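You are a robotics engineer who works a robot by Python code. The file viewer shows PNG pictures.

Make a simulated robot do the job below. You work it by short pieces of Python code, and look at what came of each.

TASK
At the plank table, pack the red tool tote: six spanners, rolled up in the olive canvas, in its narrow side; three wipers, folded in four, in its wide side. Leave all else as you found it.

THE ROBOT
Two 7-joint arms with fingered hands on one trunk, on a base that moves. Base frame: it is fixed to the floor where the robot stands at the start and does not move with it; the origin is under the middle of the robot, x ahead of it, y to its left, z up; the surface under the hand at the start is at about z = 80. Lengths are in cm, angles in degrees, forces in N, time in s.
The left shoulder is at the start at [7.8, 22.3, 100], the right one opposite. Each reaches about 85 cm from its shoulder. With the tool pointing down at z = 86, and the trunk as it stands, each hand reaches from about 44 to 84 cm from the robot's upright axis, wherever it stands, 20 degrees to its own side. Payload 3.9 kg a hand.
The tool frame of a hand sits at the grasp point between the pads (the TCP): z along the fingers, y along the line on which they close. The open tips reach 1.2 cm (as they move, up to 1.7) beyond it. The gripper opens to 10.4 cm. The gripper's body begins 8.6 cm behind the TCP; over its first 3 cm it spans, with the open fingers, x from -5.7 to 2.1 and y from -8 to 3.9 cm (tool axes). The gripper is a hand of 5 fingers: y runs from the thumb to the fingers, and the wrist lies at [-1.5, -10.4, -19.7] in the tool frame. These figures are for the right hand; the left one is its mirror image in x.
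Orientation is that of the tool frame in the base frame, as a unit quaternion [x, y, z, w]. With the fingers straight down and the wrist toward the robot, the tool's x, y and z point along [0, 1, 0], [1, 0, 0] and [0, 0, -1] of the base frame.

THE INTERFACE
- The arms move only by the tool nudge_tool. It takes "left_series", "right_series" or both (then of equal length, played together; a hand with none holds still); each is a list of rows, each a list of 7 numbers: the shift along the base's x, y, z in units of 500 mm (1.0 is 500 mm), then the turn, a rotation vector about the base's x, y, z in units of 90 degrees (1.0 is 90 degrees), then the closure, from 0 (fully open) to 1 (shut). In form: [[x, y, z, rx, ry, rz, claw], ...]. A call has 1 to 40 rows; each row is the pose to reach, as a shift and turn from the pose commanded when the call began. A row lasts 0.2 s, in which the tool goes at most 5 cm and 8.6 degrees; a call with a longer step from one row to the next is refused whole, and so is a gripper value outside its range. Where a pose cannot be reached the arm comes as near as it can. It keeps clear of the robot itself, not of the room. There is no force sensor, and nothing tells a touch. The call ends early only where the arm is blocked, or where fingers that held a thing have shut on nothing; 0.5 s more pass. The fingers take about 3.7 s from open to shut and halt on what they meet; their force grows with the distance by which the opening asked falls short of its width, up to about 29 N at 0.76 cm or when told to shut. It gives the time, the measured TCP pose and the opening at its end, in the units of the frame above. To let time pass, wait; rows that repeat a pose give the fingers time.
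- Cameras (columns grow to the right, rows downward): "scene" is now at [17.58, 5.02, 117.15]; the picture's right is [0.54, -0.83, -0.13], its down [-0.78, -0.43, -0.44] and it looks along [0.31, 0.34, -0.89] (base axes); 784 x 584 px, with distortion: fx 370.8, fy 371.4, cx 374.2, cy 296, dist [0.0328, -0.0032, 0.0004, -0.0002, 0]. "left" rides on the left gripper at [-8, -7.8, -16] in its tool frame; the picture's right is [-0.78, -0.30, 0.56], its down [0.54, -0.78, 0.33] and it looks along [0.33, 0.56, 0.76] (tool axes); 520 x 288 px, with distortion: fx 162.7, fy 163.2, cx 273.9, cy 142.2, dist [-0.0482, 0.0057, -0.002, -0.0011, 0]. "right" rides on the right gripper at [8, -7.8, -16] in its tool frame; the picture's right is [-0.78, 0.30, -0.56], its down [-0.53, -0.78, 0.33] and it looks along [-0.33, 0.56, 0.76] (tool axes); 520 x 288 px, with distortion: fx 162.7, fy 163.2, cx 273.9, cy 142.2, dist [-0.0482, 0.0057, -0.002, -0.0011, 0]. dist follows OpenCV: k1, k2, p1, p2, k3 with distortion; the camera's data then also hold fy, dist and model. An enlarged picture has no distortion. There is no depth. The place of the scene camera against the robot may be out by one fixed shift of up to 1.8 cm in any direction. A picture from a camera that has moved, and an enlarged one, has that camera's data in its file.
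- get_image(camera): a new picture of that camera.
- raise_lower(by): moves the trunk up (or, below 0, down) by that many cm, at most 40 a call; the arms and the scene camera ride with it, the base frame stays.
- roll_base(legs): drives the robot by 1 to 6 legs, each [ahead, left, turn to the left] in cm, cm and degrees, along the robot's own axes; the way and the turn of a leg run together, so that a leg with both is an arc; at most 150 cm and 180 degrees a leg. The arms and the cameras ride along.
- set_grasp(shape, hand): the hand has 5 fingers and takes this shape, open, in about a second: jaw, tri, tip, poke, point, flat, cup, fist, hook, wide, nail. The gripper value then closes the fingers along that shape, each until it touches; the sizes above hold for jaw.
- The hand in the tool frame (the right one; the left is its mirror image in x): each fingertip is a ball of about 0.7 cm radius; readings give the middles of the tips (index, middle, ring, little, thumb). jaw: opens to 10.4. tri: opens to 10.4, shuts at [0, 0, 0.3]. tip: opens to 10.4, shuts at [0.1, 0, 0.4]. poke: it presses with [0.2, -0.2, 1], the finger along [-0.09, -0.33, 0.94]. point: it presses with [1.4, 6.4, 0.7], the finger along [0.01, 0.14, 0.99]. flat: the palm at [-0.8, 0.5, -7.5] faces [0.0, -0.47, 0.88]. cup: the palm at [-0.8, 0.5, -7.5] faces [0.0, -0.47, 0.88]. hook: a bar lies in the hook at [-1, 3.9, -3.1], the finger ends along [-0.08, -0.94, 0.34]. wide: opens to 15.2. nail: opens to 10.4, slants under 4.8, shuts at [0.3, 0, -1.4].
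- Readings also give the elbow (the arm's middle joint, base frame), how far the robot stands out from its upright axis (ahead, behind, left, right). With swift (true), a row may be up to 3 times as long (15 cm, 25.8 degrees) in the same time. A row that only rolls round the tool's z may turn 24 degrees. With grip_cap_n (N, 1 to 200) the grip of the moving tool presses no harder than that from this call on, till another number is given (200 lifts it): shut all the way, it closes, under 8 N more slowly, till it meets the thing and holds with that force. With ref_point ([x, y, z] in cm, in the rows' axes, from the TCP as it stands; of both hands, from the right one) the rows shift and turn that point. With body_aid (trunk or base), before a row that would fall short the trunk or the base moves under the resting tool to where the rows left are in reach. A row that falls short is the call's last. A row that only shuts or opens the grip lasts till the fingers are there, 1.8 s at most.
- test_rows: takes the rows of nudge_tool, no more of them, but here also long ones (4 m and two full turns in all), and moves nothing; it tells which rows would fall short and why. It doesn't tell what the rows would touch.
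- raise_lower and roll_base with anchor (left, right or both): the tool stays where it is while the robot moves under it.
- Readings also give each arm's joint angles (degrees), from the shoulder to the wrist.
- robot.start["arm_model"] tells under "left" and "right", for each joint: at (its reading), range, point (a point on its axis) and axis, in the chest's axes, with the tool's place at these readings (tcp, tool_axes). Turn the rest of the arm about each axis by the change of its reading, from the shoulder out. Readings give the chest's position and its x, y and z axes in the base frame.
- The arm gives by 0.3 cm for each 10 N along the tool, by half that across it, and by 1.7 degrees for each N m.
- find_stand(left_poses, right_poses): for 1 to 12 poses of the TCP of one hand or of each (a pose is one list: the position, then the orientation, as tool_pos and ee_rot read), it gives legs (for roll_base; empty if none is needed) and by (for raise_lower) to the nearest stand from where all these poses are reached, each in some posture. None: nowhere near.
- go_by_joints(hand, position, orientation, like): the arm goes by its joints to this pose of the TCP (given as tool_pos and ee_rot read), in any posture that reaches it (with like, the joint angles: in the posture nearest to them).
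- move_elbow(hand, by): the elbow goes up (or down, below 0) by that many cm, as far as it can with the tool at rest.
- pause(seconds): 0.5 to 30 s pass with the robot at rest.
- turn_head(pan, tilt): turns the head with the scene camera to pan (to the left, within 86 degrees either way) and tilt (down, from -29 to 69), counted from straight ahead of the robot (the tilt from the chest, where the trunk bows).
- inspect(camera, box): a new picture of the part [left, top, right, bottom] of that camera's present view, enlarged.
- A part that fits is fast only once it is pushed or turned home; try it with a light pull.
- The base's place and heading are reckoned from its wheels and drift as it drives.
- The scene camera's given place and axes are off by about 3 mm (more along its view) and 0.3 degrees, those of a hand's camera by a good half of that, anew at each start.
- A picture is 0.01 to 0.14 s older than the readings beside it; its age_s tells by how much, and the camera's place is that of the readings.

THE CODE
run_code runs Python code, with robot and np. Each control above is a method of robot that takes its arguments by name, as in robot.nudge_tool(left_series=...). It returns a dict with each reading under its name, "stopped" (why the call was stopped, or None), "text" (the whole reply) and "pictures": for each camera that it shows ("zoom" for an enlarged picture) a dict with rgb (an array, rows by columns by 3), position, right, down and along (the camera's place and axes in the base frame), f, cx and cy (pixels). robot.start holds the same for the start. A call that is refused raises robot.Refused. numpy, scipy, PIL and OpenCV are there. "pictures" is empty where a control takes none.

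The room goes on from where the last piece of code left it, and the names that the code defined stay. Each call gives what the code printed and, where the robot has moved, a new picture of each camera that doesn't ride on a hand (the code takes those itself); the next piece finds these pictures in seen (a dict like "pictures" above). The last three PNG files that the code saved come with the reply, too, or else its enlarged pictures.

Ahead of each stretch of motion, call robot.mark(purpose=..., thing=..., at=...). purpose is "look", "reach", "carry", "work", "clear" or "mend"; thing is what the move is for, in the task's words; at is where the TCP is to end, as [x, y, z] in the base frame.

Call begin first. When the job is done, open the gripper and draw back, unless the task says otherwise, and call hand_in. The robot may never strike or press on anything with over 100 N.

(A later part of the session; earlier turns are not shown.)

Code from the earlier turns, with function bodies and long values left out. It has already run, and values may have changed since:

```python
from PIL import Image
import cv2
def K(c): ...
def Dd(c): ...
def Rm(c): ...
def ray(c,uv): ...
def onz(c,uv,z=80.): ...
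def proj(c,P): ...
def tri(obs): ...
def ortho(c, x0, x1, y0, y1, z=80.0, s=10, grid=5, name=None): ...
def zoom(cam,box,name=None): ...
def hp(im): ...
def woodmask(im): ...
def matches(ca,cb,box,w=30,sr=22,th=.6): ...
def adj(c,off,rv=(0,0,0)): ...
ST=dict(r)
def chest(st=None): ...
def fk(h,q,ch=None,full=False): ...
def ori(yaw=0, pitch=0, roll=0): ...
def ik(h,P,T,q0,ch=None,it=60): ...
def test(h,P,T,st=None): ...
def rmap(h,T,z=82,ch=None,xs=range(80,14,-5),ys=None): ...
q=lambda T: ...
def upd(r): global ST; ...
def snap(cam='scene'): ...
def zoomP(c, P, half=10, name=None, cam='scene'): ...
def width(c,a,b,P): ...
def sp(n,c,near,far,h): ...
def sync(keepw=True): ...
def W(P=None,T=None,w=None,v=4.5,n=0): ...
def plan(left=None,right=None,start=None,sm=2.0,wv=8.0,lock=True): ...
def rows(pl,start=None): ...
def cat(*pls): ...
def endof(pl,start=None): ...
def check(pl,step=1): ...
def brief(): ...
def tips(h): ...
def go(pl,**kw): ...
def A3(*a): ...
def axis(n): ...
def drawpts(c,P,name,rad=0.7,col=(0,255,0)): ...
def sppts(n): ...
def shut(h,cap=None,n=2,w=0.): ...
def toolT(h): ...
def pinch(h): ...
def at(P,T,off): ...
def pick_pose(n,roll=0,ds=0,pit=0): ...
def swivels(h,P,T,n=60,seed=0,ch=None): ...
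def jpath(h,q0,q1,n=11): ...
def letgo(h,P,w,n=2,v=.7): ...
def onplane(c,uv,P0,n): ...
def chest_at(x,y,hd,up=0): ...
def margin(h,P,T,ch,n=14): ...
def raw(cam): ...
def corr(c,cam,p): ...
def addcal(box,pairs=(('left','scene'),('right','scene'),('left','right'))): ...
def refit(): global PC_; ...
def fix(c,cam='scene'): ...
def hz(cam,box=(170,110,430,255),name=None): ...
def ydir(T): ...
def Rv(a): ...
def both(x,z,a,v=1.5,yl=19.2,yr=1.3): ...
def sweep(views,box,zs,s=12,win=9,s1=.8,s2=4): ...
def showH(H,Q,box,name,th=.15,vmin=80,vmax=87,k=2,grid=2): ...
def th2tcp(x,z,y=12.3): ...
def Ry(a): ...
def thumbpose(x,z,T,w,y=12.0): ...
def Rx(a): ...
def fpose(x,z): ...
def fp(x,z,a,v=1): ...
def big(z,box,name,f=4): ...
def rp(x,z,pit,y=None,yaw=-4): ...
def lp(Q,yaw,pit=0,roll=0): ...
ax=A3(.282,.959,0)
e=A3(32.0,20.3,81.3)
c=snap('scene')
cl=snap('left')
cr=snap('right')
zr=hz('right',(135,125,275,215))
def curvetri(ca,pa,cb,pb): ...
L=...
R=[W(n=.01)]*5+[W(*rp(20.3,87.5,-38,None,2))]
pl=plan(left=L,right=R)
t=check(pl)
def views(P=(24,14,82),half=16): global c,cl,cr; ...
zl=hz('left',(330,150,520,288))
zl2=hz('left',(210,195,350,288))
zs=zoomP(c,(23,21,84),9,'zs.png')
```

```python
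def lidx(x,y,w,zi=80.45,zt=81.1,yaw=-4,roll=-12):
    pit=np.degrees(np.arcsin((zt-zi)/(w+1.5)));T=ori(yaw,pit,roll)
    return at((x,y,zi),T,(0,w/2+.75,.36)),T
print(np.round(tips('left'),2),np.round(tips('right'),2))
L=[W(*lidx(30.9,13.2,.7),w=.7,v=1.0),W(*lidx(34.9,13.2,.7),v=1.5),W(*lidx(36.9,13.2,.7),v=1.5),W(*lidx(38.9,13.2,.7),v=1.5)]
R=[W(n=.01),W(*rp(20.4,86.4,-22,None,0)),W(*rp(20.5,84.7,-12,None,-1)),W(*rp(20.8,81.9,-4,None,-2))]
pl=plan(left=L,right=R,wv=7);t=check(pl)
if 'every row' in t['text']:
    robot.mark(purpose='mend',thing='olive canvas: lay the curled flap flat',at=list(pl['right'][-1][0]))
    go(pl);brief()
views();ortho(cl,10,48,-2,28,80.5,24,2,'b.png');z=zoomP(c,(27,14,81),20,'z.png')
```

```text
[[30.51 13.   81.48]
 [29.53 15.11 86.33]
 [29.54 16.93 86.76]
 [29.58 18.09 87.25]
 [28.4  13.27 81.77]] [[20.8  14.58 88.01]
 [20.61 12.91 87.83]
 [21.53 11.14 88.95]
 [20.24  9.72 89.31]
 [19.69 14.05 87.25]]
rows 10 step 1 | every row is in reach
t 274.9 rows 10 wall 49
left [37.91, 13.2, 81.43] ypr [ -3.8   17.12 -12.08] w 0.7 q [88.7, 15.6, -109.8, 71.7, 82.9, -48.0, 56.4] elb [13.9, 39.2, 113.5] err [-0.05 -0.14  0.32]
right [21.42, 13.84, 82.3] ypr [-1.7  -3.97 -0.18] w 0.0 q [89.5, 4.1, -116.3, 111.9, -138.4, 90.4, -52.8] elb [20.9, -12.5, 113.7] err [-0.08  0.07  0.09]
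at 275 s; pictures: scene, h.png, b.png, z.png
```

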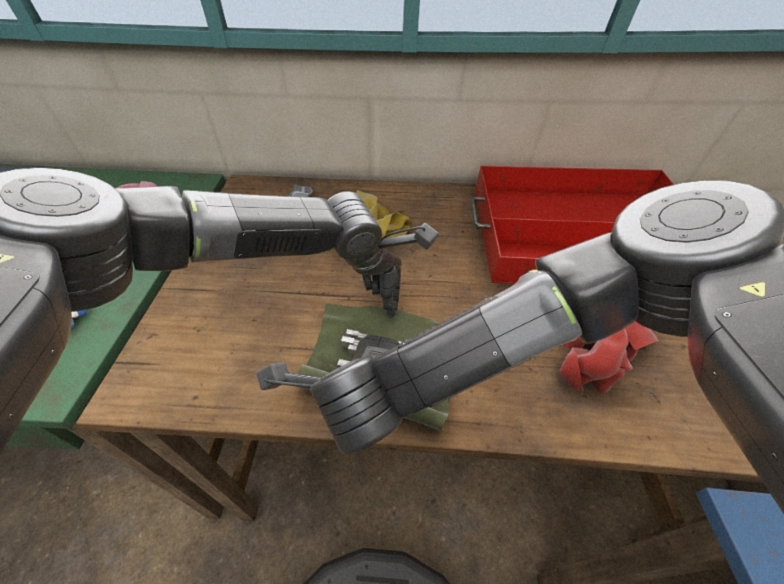

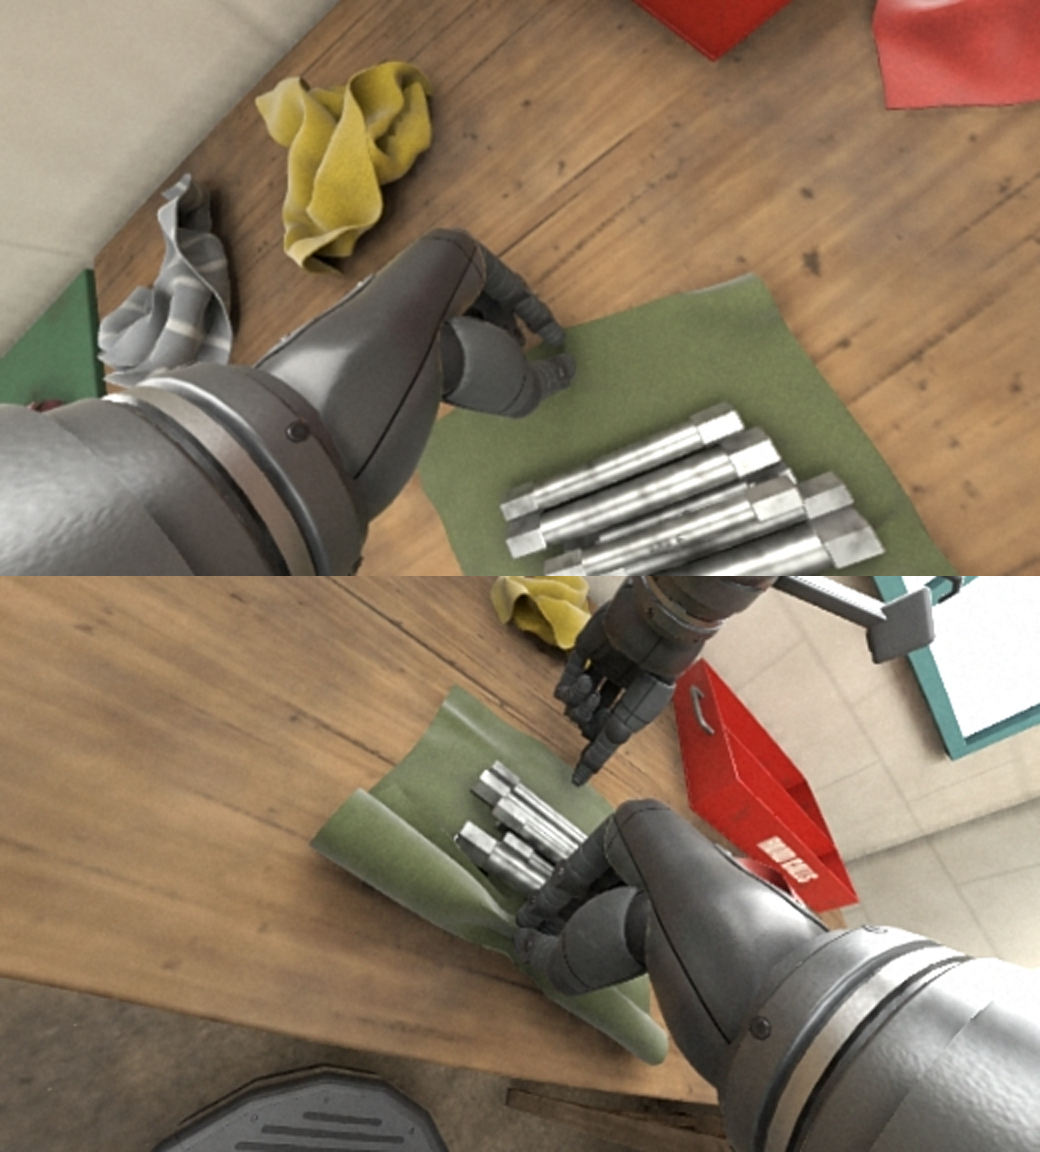

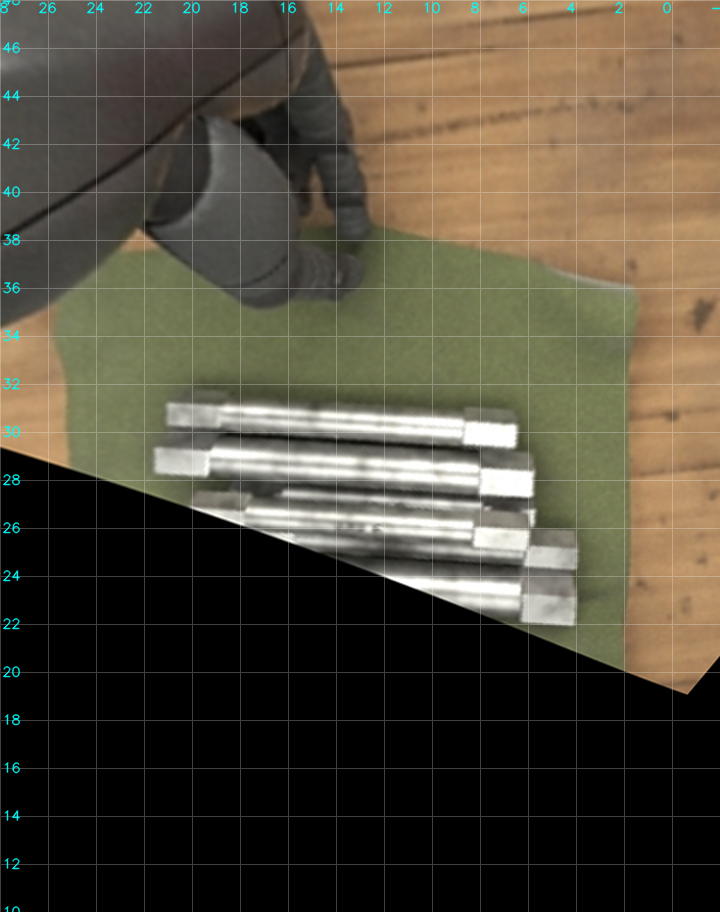

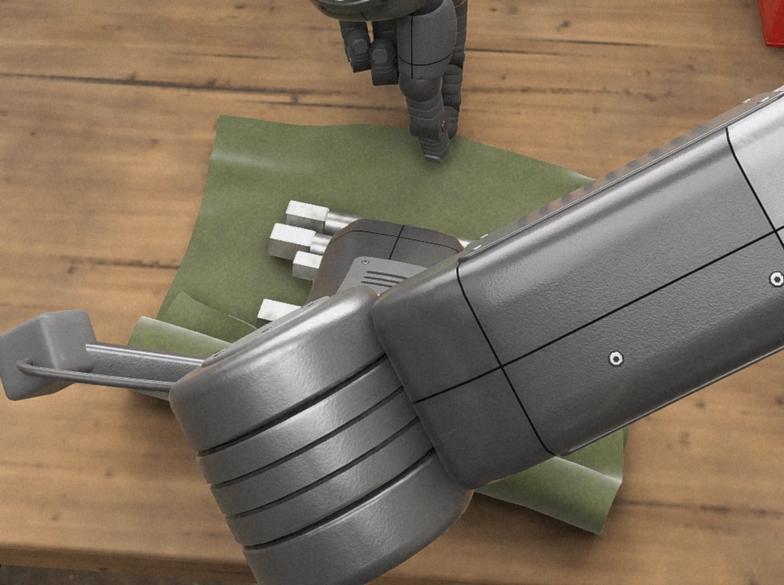

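```python
zr=hz('right',(150,70,330,200));big(zr,(0,0,520,289),'a.png',2)
ortho(cr,10,42,-2,30,80.6,28,2,'b.png')
zs=zoomP(c,(24,21,81),7,'zs.png')
```

```text
at 275 s; pictures: a.png, b.png, zs.png
```

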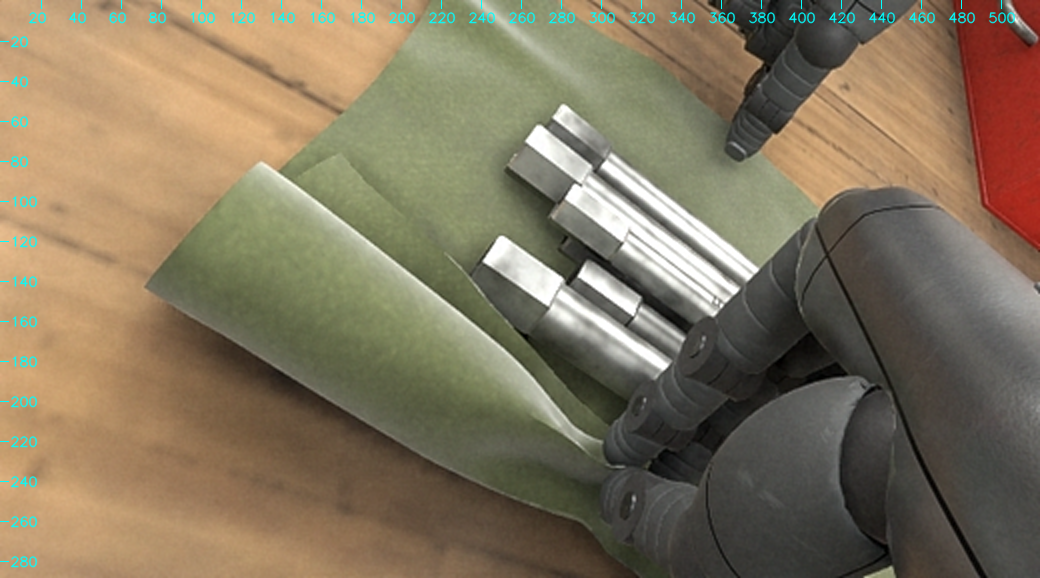

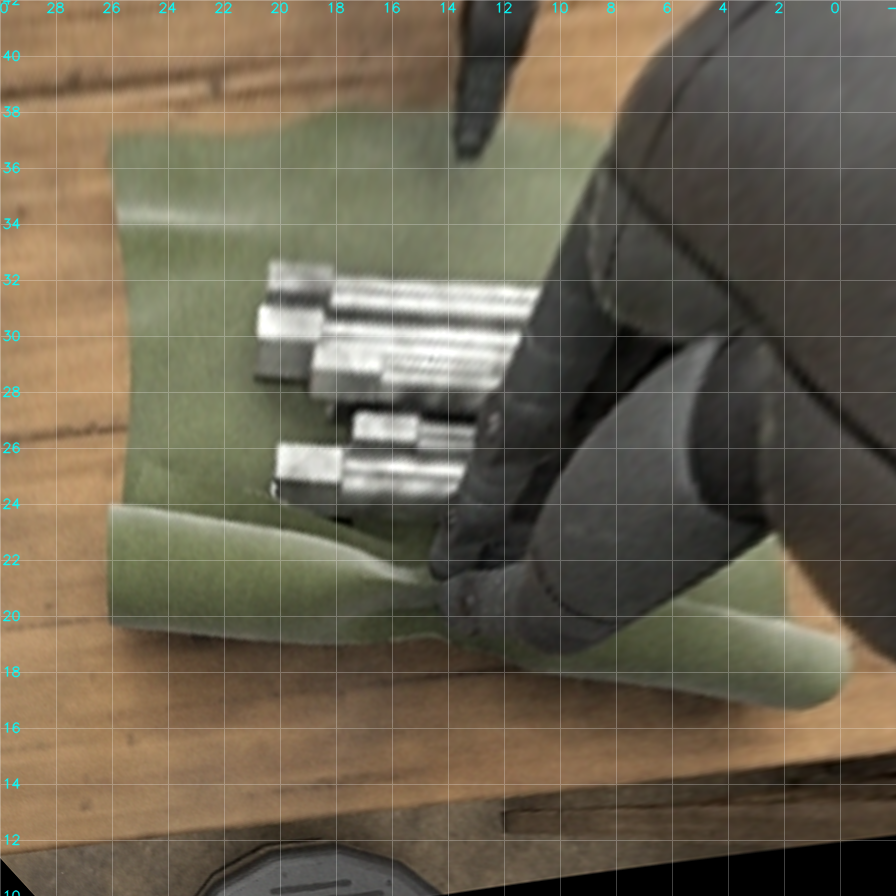

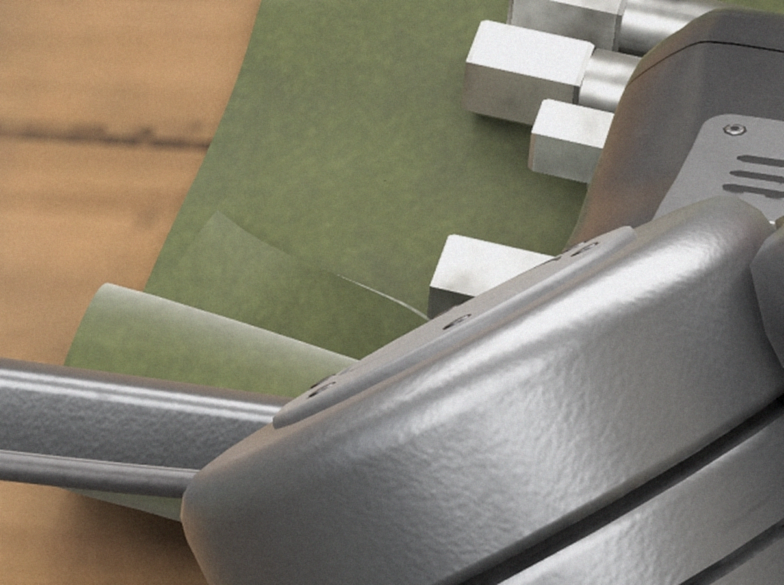

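```python
Tl=ori(-4,.5,-10)
L=[W(A3(37.4,13.2,82.3),ori(-4,10,-10),w=1.5,v=1),W(A3(35.9,13.2,82.0),Tl,w=4.7,v=1.5),W(A3(35.2,13.2,81.6),Tl,v=.8),W(A3(34.6,13.2,81.5),Tl,v=.8),W(A3(34.55,13.2,80.85),Tl,v=.6)]
R=[W(*rp(16.3,82.3,0,None,-2),v=1.6),W(*rp(16.3,82.6,2,None,-2),w=1.5),W(*rp(16.8,85.0,6,None,-2),w=5.5)]
pl=plan(left=L,right=R,lock=False);t=check(pl)
if 'every row' in t['text']:
    robot.mark(purpose='reach',thing='far edge of the olive canvas',at=list(pl['left'][-1][0]))
    go(pl);brief()
print(np.round(tips('left'),2))
views();ortho(cl,10,48,-2,28,80.5,24,2,'b.png');ortho(cr,8,40,-2,30,80.6,28,2,'a.png');
```

```text
rows 15 step 1 | every row is in reach
t 278.3 rows 15 wall 63
left [34.55, 13.15, 81.21] ypr [ -3.77   0.32 -10.08] w 4.67 q [89.4, 22.9, -115.0, 95.3, 42.7, -46.1, 91.9] elb [12.2, 43.0, 113.9] err [ 0.   -0.05  0.36]
right [17.42, 13.94, 85.27] ypr [-1.78  6.    0.07] w 5.4 q [91.1, 6.4, -109.0, 116.4, -126.7, 90.4, -55.7] elb [21.0, -13.8, 114.9] err [-0.12  0.17  0.09]
[[37.55 12.84 80.85]
 [34.22 14.85 85.67]
 [34.1  16.65 86.14]
 [34.05 17.8  86.67]
 [31.42 13.31 80.94]]
at 278 s; pictures: scene, h.png, b.png, a.png
```

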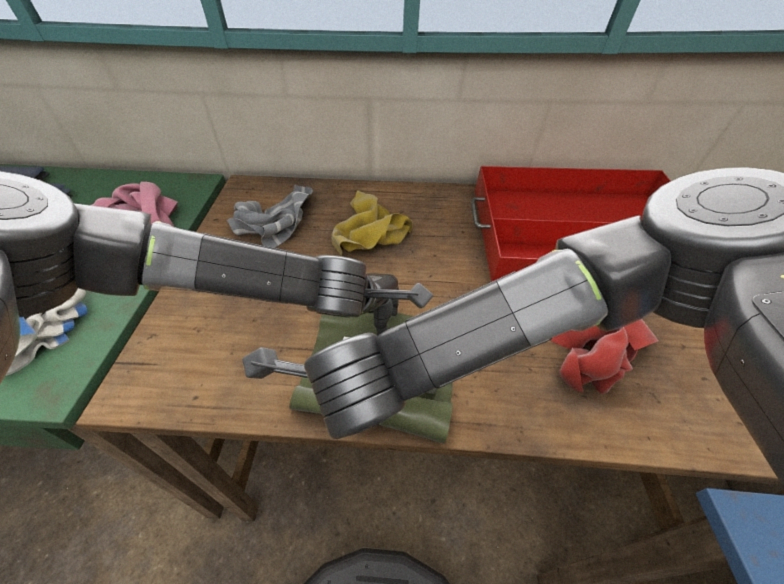

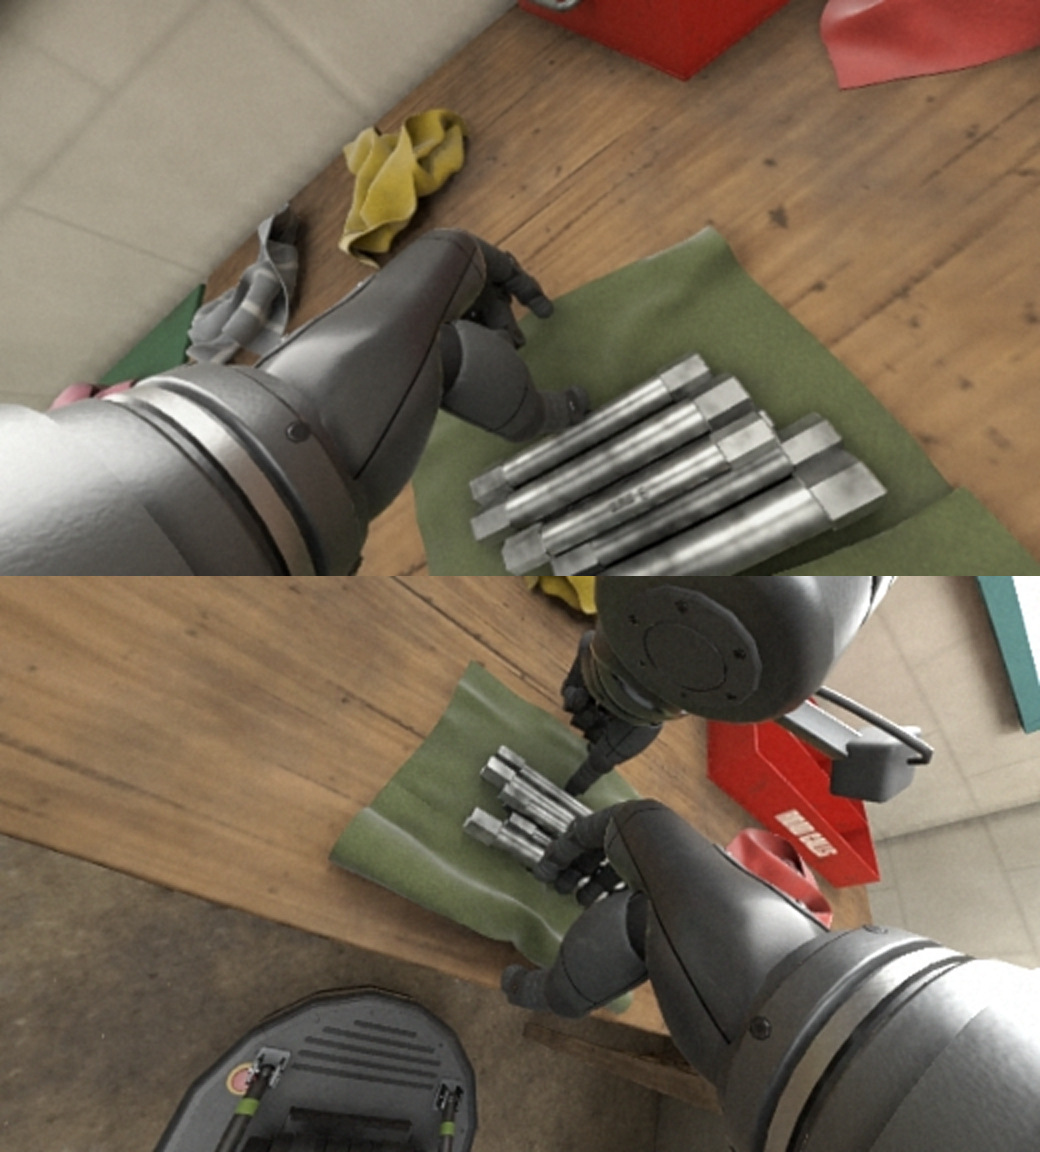

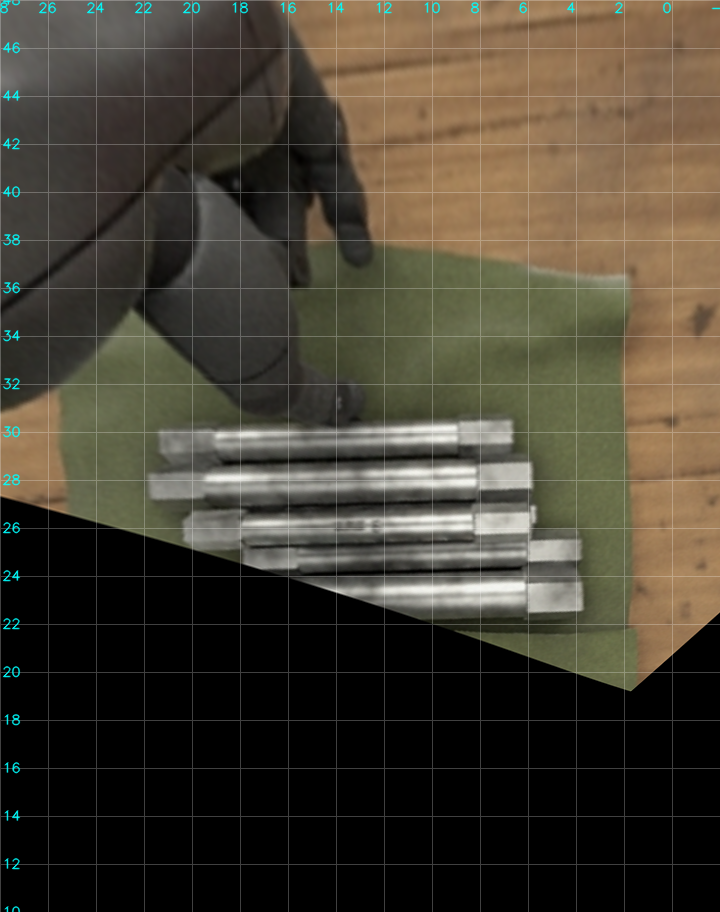

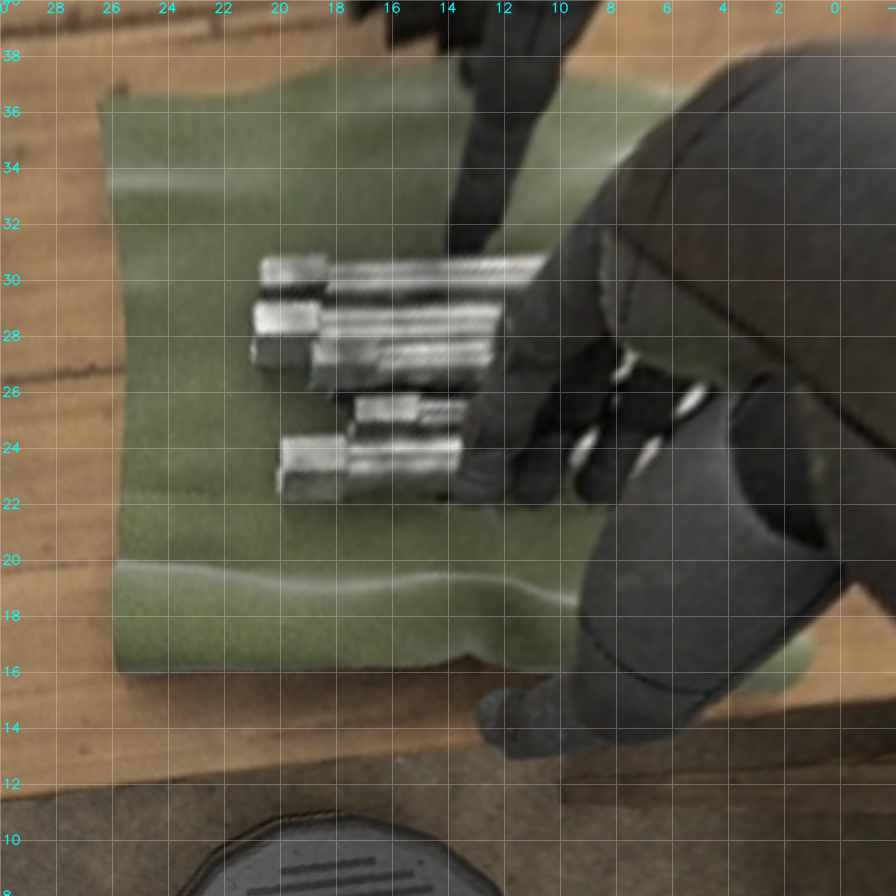

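```python
robot.mark(purpose='work',thing='olive canvas: pinch the far edge and draw it flat',at=[38.5,13.2,82])
shut('left',None,2)
pl=plan(left=[W(A3(35.2,13.2,81.7),v=.8),W(A3(38.5,13.2,82.0),v=1.3)]);go(pl);brief()
views();zl=hz('left',(200,100,420,260));big(zl,(0,0,520,289),'a.png',2);ortho(cr,8,44,-2,30,80.6,24,2,'b.png');
```

```text
t 281.7 rows 2 wall 68
t 284.2 rows 6 wall 17
left [38.47, 13.26, 82.1] ypr [ -3.78   0.4  -10.16] w 0.04 q [91.1, 19.7, -115.4, 86.4, 50.9, -41.7, 84.4] elb [13.1, 41.4, 114.7] err [-0.03  0.06  0.1 ]
right [17.51, 13.9, 85.28] ypr [-1.78  5.92  0.15] w 5.42 q [91.2, 6.5, -109.0, 116.5, -126.7, 90.4, -55.8] elb [21.0, -13.8, 114.9] err [-0.03  0.13  0.1 ]
at 284 s; pictures: scene, h.png, a.png, b.png
```

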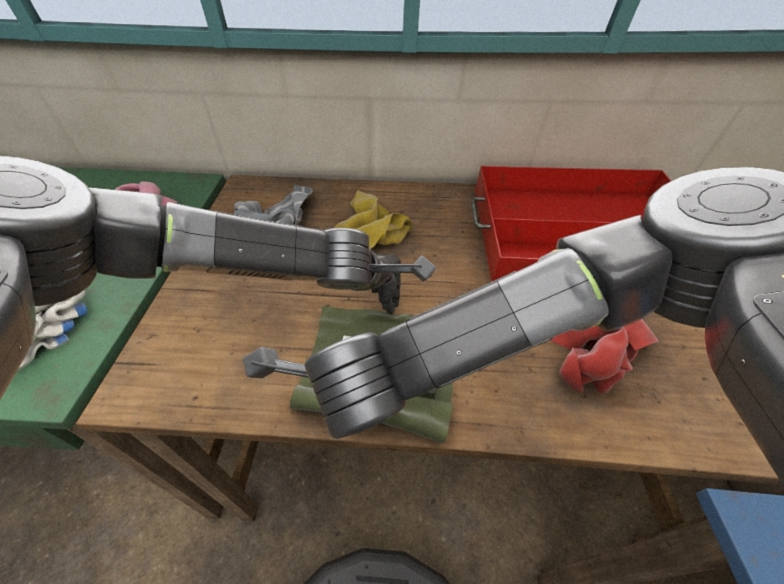

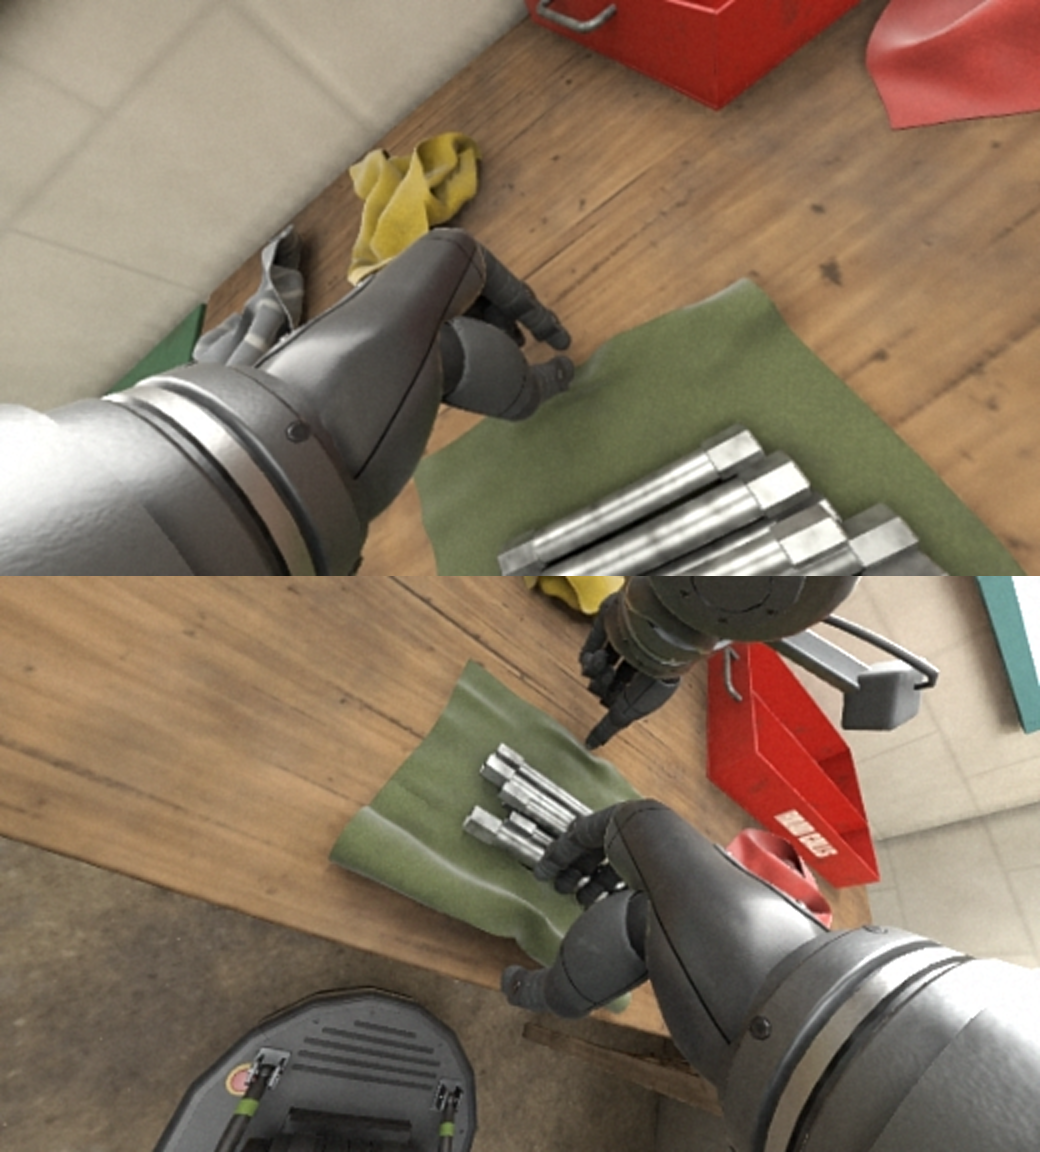

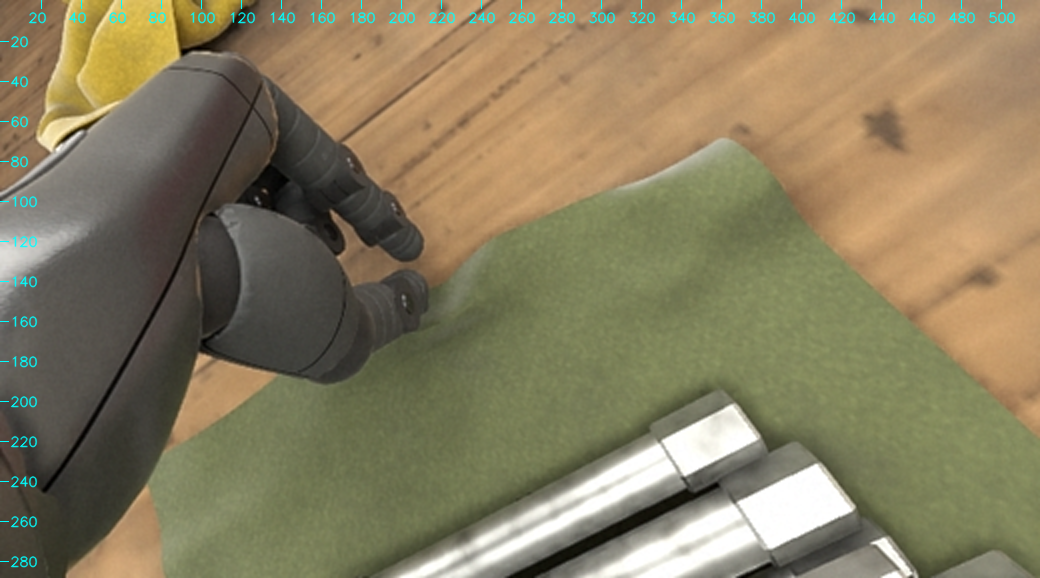

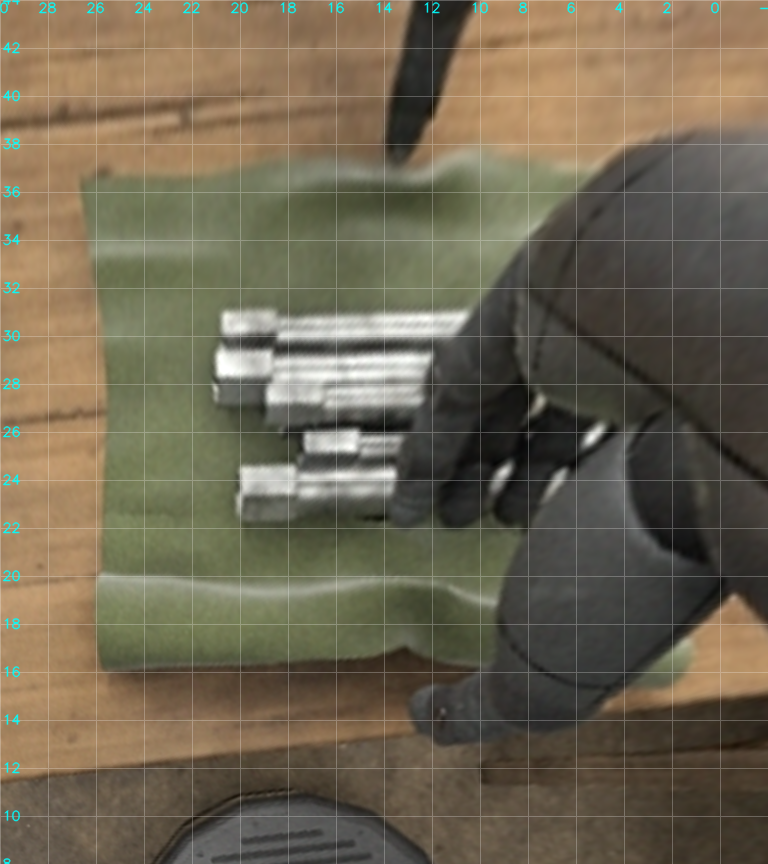

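```python
print(np.round(ST['right_fingertips'],2))
def rfing(x,z,pit,w,y=13.4,yaw=-1):
    T=ori(yaw,pit);return at((x,y,z),T,(-.25,w/2+.72,.35)),T
L=[W(*lidx(33.9,13.2,.7,81.6,82.2,yaw=-2),w=.7,v=2.5),W(*lidx(33.5,13.2,.7,yaw=-2),v=.8)]+[W(n=.01)]*3
R=[W(*rfing(20.6,83,5,5.4),v=1.5),W(*rfing(20.6,80.85,5,5.4),v=1),W(*rfing(16,80.8,14,5.4),v=1.6),W(*rfing(11.5,80.7,22,5.4),v=1.6),W(*rfing(8.0,79.6,26,5.4),v=1.6)]
pl=plan(left=L,right=R);t=check(pl)
if 'every row' in t['text']:
    robot.mark(purpose='mend',thing='olive canvas: stroke the doubled flap open',at=list(pl['right'][-1][0]))
    go(pl);brief()
views();ortho(cr,2,40,-2,30,80.6,22,2,'b.png');z=zoomP(c,(22,14,81),20,'z.png')
```

```text
[[ 0.66  3.44  0.45]
 [-1.17  3.56  0.44]
 [-2.81  3.37  0.01]
 [-4.24  3.71 -1.22]
 [ 0.   -3.49  0.23]]
rows 15 step 1 | every row is in reach
t 287.7 rows 15 wall 51
left [32.55, 13.35, 81.43] ypr [ -1.75  16.99 -12.25] w 0.81 q [92.6, 20.5, -115.4, 87.8, 74.3, -46.5, 73.7] elb [12.9, 41.8, 115.7] err [-0.01  0.04  0.32]
right [4.97, 13.85, 81.56] ypr [-0.71 26.01  0.17] w 5.52 q [81.7, 4.5, -107.6, 120.9, -118.0, 86.9, -51.6] elb [20.3, -12.7, 109.7] err [-0.11  0.15  0.15]
at 288 s; pictures: scene, h.png, b.png, z.png
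```

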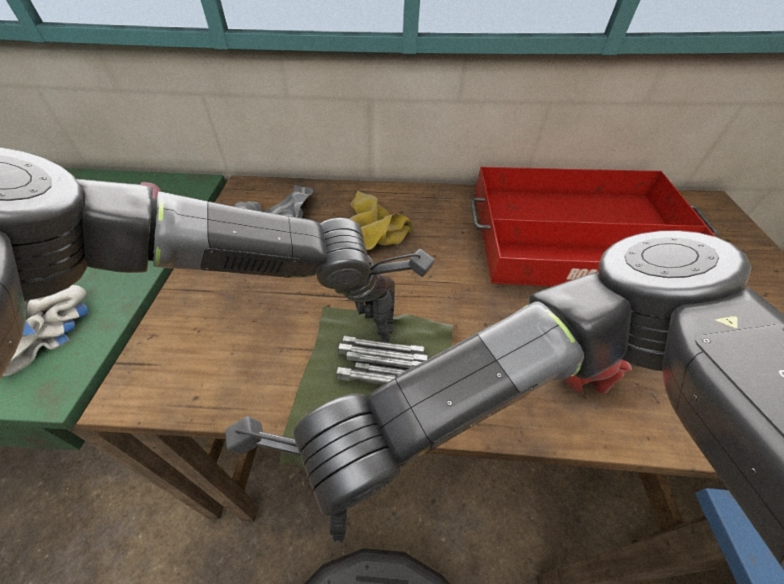

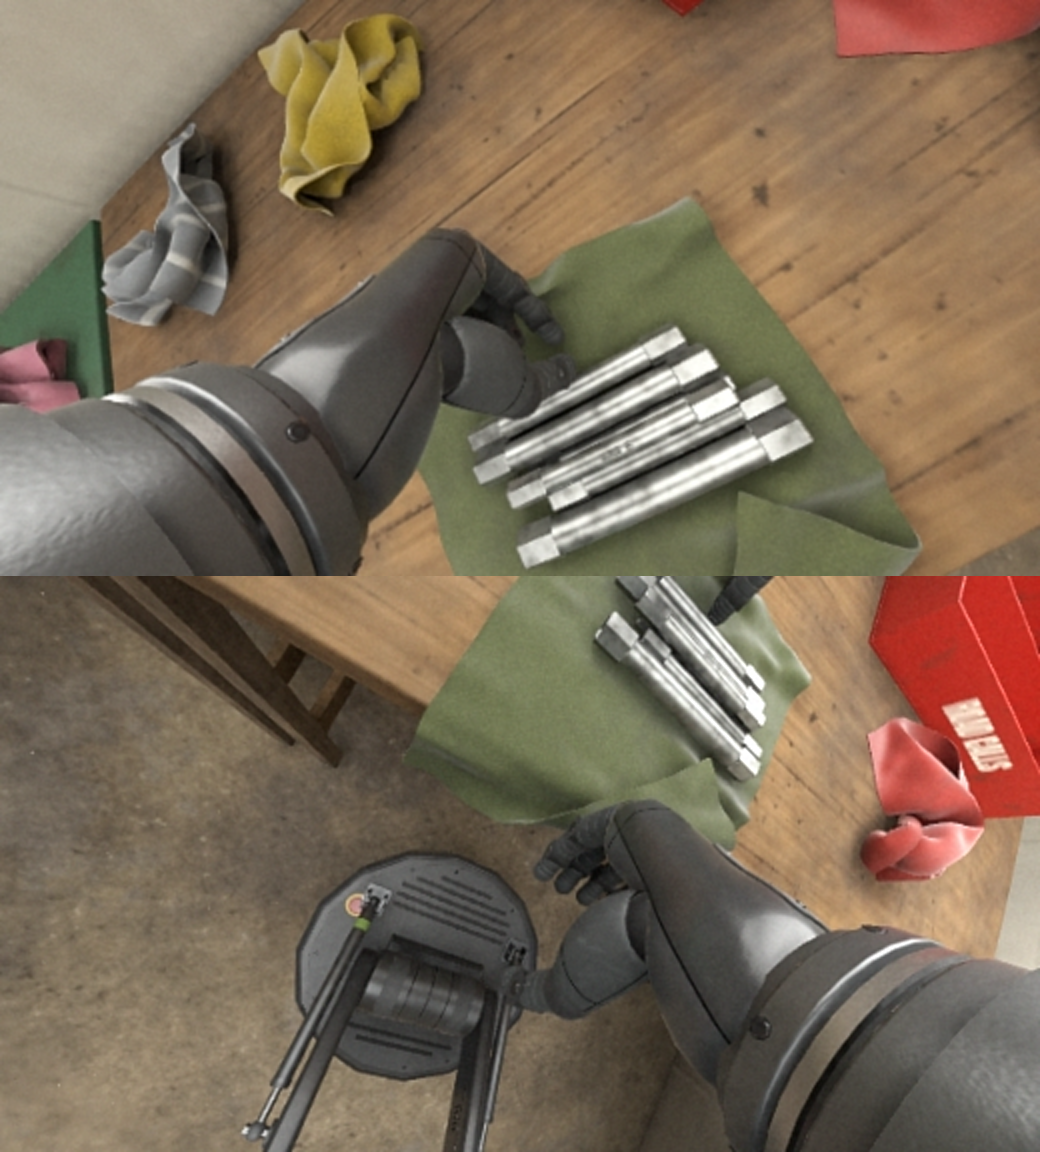

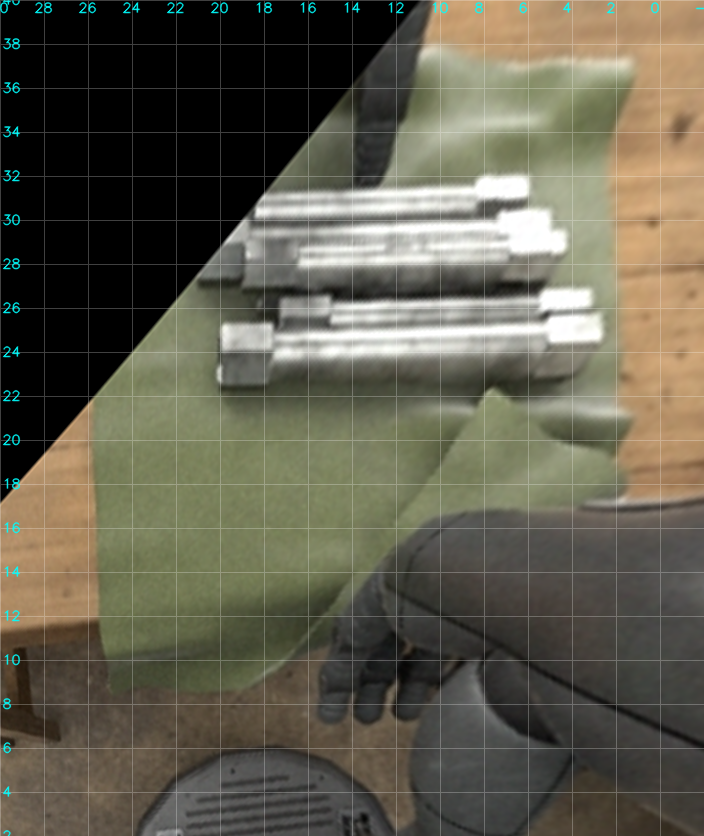

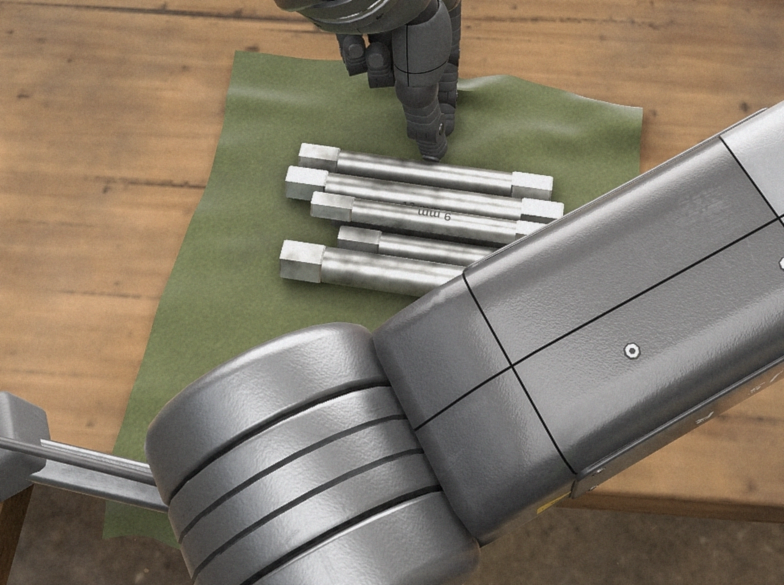

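```python
print(tri([(cl,(370,247)),(cr,(353.5,91.5))]))
R=[W(*rfing(10,83.5,22,5.4,12),v=2.5),W(*rfing(16.5,84.0,14,5.4,8.3),v=3),W(*rfing(19.0,82.6,10,5.4,7.4),v=2),W(*rfing(19.0,80.85,10,5.4,7.4),v=1),W(*rfing(15,80.8,16,5.4,5.7),v=1.6),W(*rfing(12.5,80.6,20,5.4,4.6),v=1.6),W(*rfing(8.5,79.2,26,5.4,3),v=1.6)]
pl=plan(right=R);t=check(pl)
if 'every row' in t['text']:
    robot.mark(purpose='mend',thing='olive canvas: stroke the folded corner open',at=list(pl['right'][-1][0]))
    go(pl);brief()
views();ortho(cr,2,40,-2,30,80.3,22,2,'b.png');z=zoomP(c,(22,14,81),20,'z.png')
```

```text
(array([21.68,  8.15, 81.07]), [0.031056532403365474, 0.03105653240337328])
rows 17 step 1 | every row is in reach
t 292.2 rows 17 wall 69
left [32.51, 13.31, 81.5] ypr [ -1.75  17.07 -12.16] w 0.7 q [92.8, 20.6, -115.3, 88.0, 74.5, -46.6, 73.7] elb [12.9, 41.9, 115.6] err [-0.05  0.    0.39]
right [5.5, 3.49, 81.19] ypr [-0.86 25.74  0.22] w 5.5 q [82.8, 23.2, -113.1, 136.1, -125.4, 85.1, -53.4] elb [19.7, -23.4, 110.4] err [-0.08  0.19  0.18]
at 292 s; pictures: scene, h.png, b.png, z.png
```

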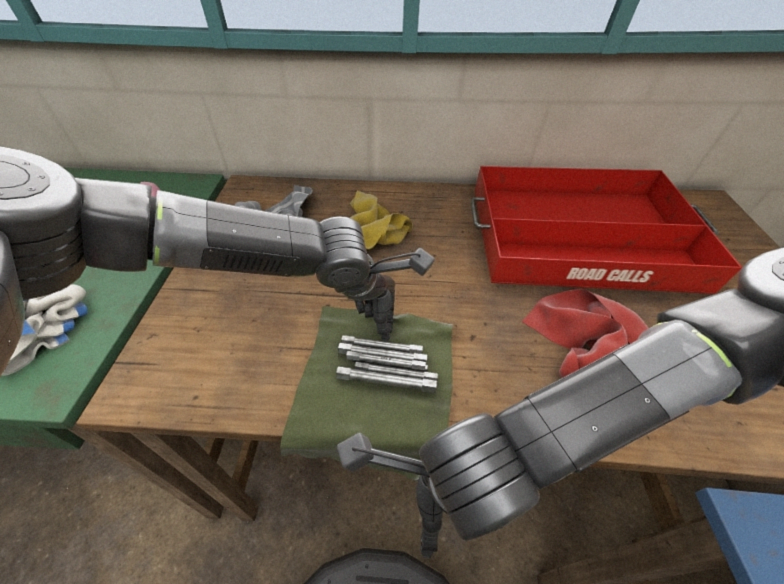

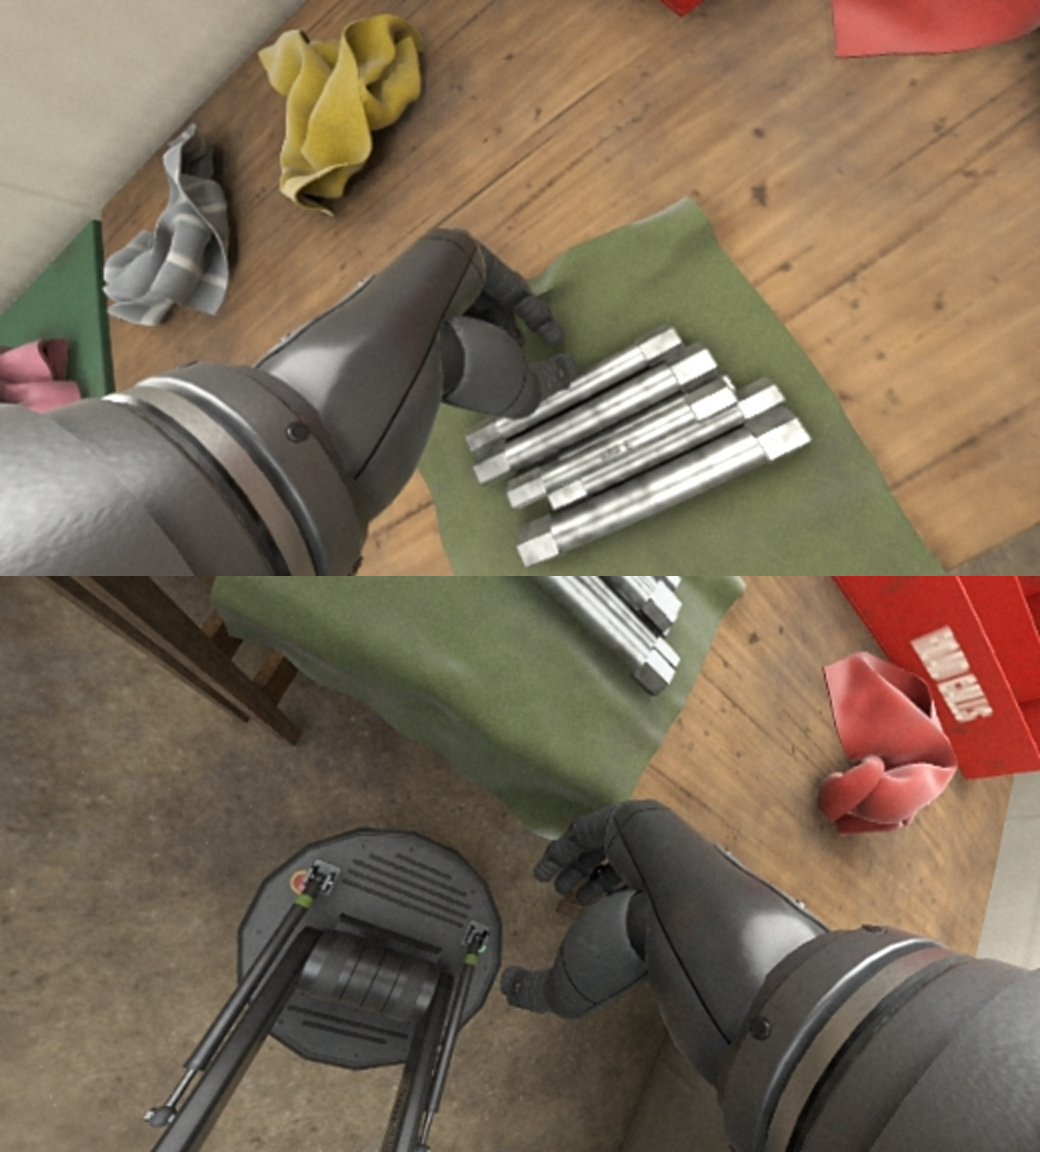

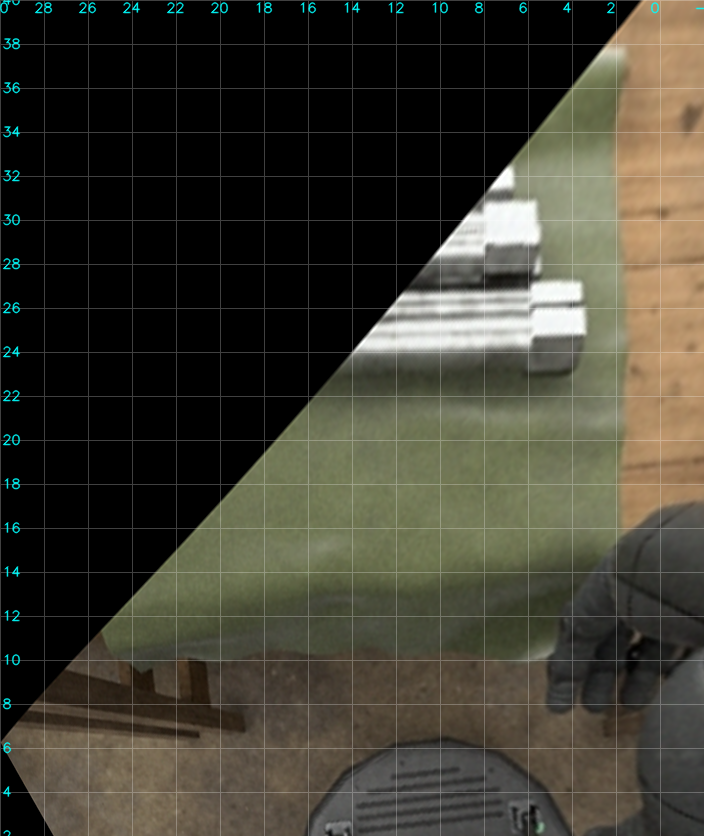

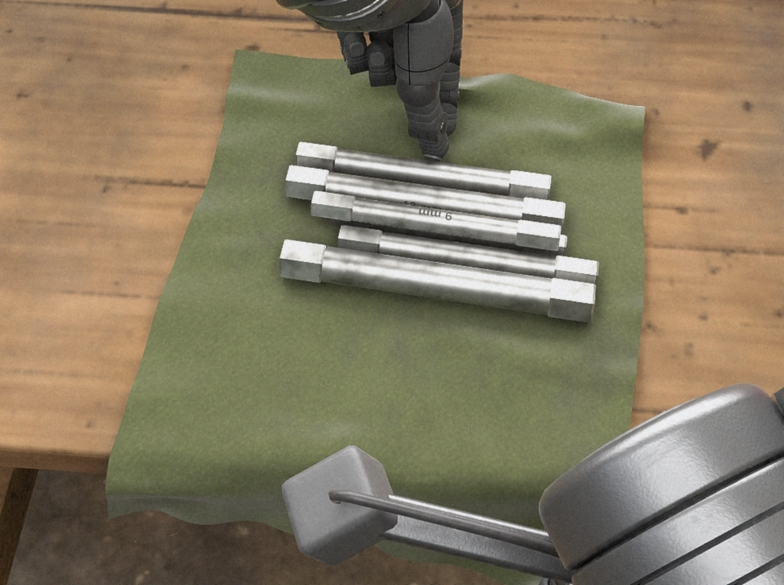

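```python
zs=zoomP(c,(11,17,79),11,'zs.png')
zr=hz('right',(95,0,300,140));big(zr,(0,0,520,289),'a.png',2)
for h in('right',):
  for P,yaw,pit in [((12,13,80),0,-15),((12,13,80),0,-25),((12,13,80),10,-30),((12,13,80),20,-35),((10,13,78),0,-30),((10,13,78),20,-40)]:
    t=test(h,P,ori(yaw,pit));print(P,yaw,pit,' / '.join(l for l in t['text'].split('\n') if 'fingertips' not in l)[:160])
print(ST['stands out'],ST['chest position'])
```

```text
(12, 13, 80) 0 -15 every row is in reach
(12, 13, 80) 0 -25 every row is in reach
(12, 13, 80) 10 -30 every row is in reach
(12, 13, 80) 20 -35 right hand would fall short: row 1 (row 1: joint 3, 5, 6 at its end (1 is at the shoulder); short by 0.6 cm and 4.0 degrees; another posture of the arm reaches 
(10, 13, 78) 0 -30 right hand would fall short: row 1 (row 1: joint 2, 6 at its end (1 is at the shoulder); short by 1.3 cm and 7.0 degrees; another posture of the arm reaches the
(10, 13, 78) 20 -40 right hand would fall short: row 1 (row 1: joint 3, 6 at its end (1 is at the shoulder); short by 2.1 cm and 15.0 degrees; another posture of the arm reaches th
[57.0, 38.0, 40.0, 41.0] [-18.23, 5.77, 116.55]
at 292 s; pictures: scene, zs.png, a.png
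```

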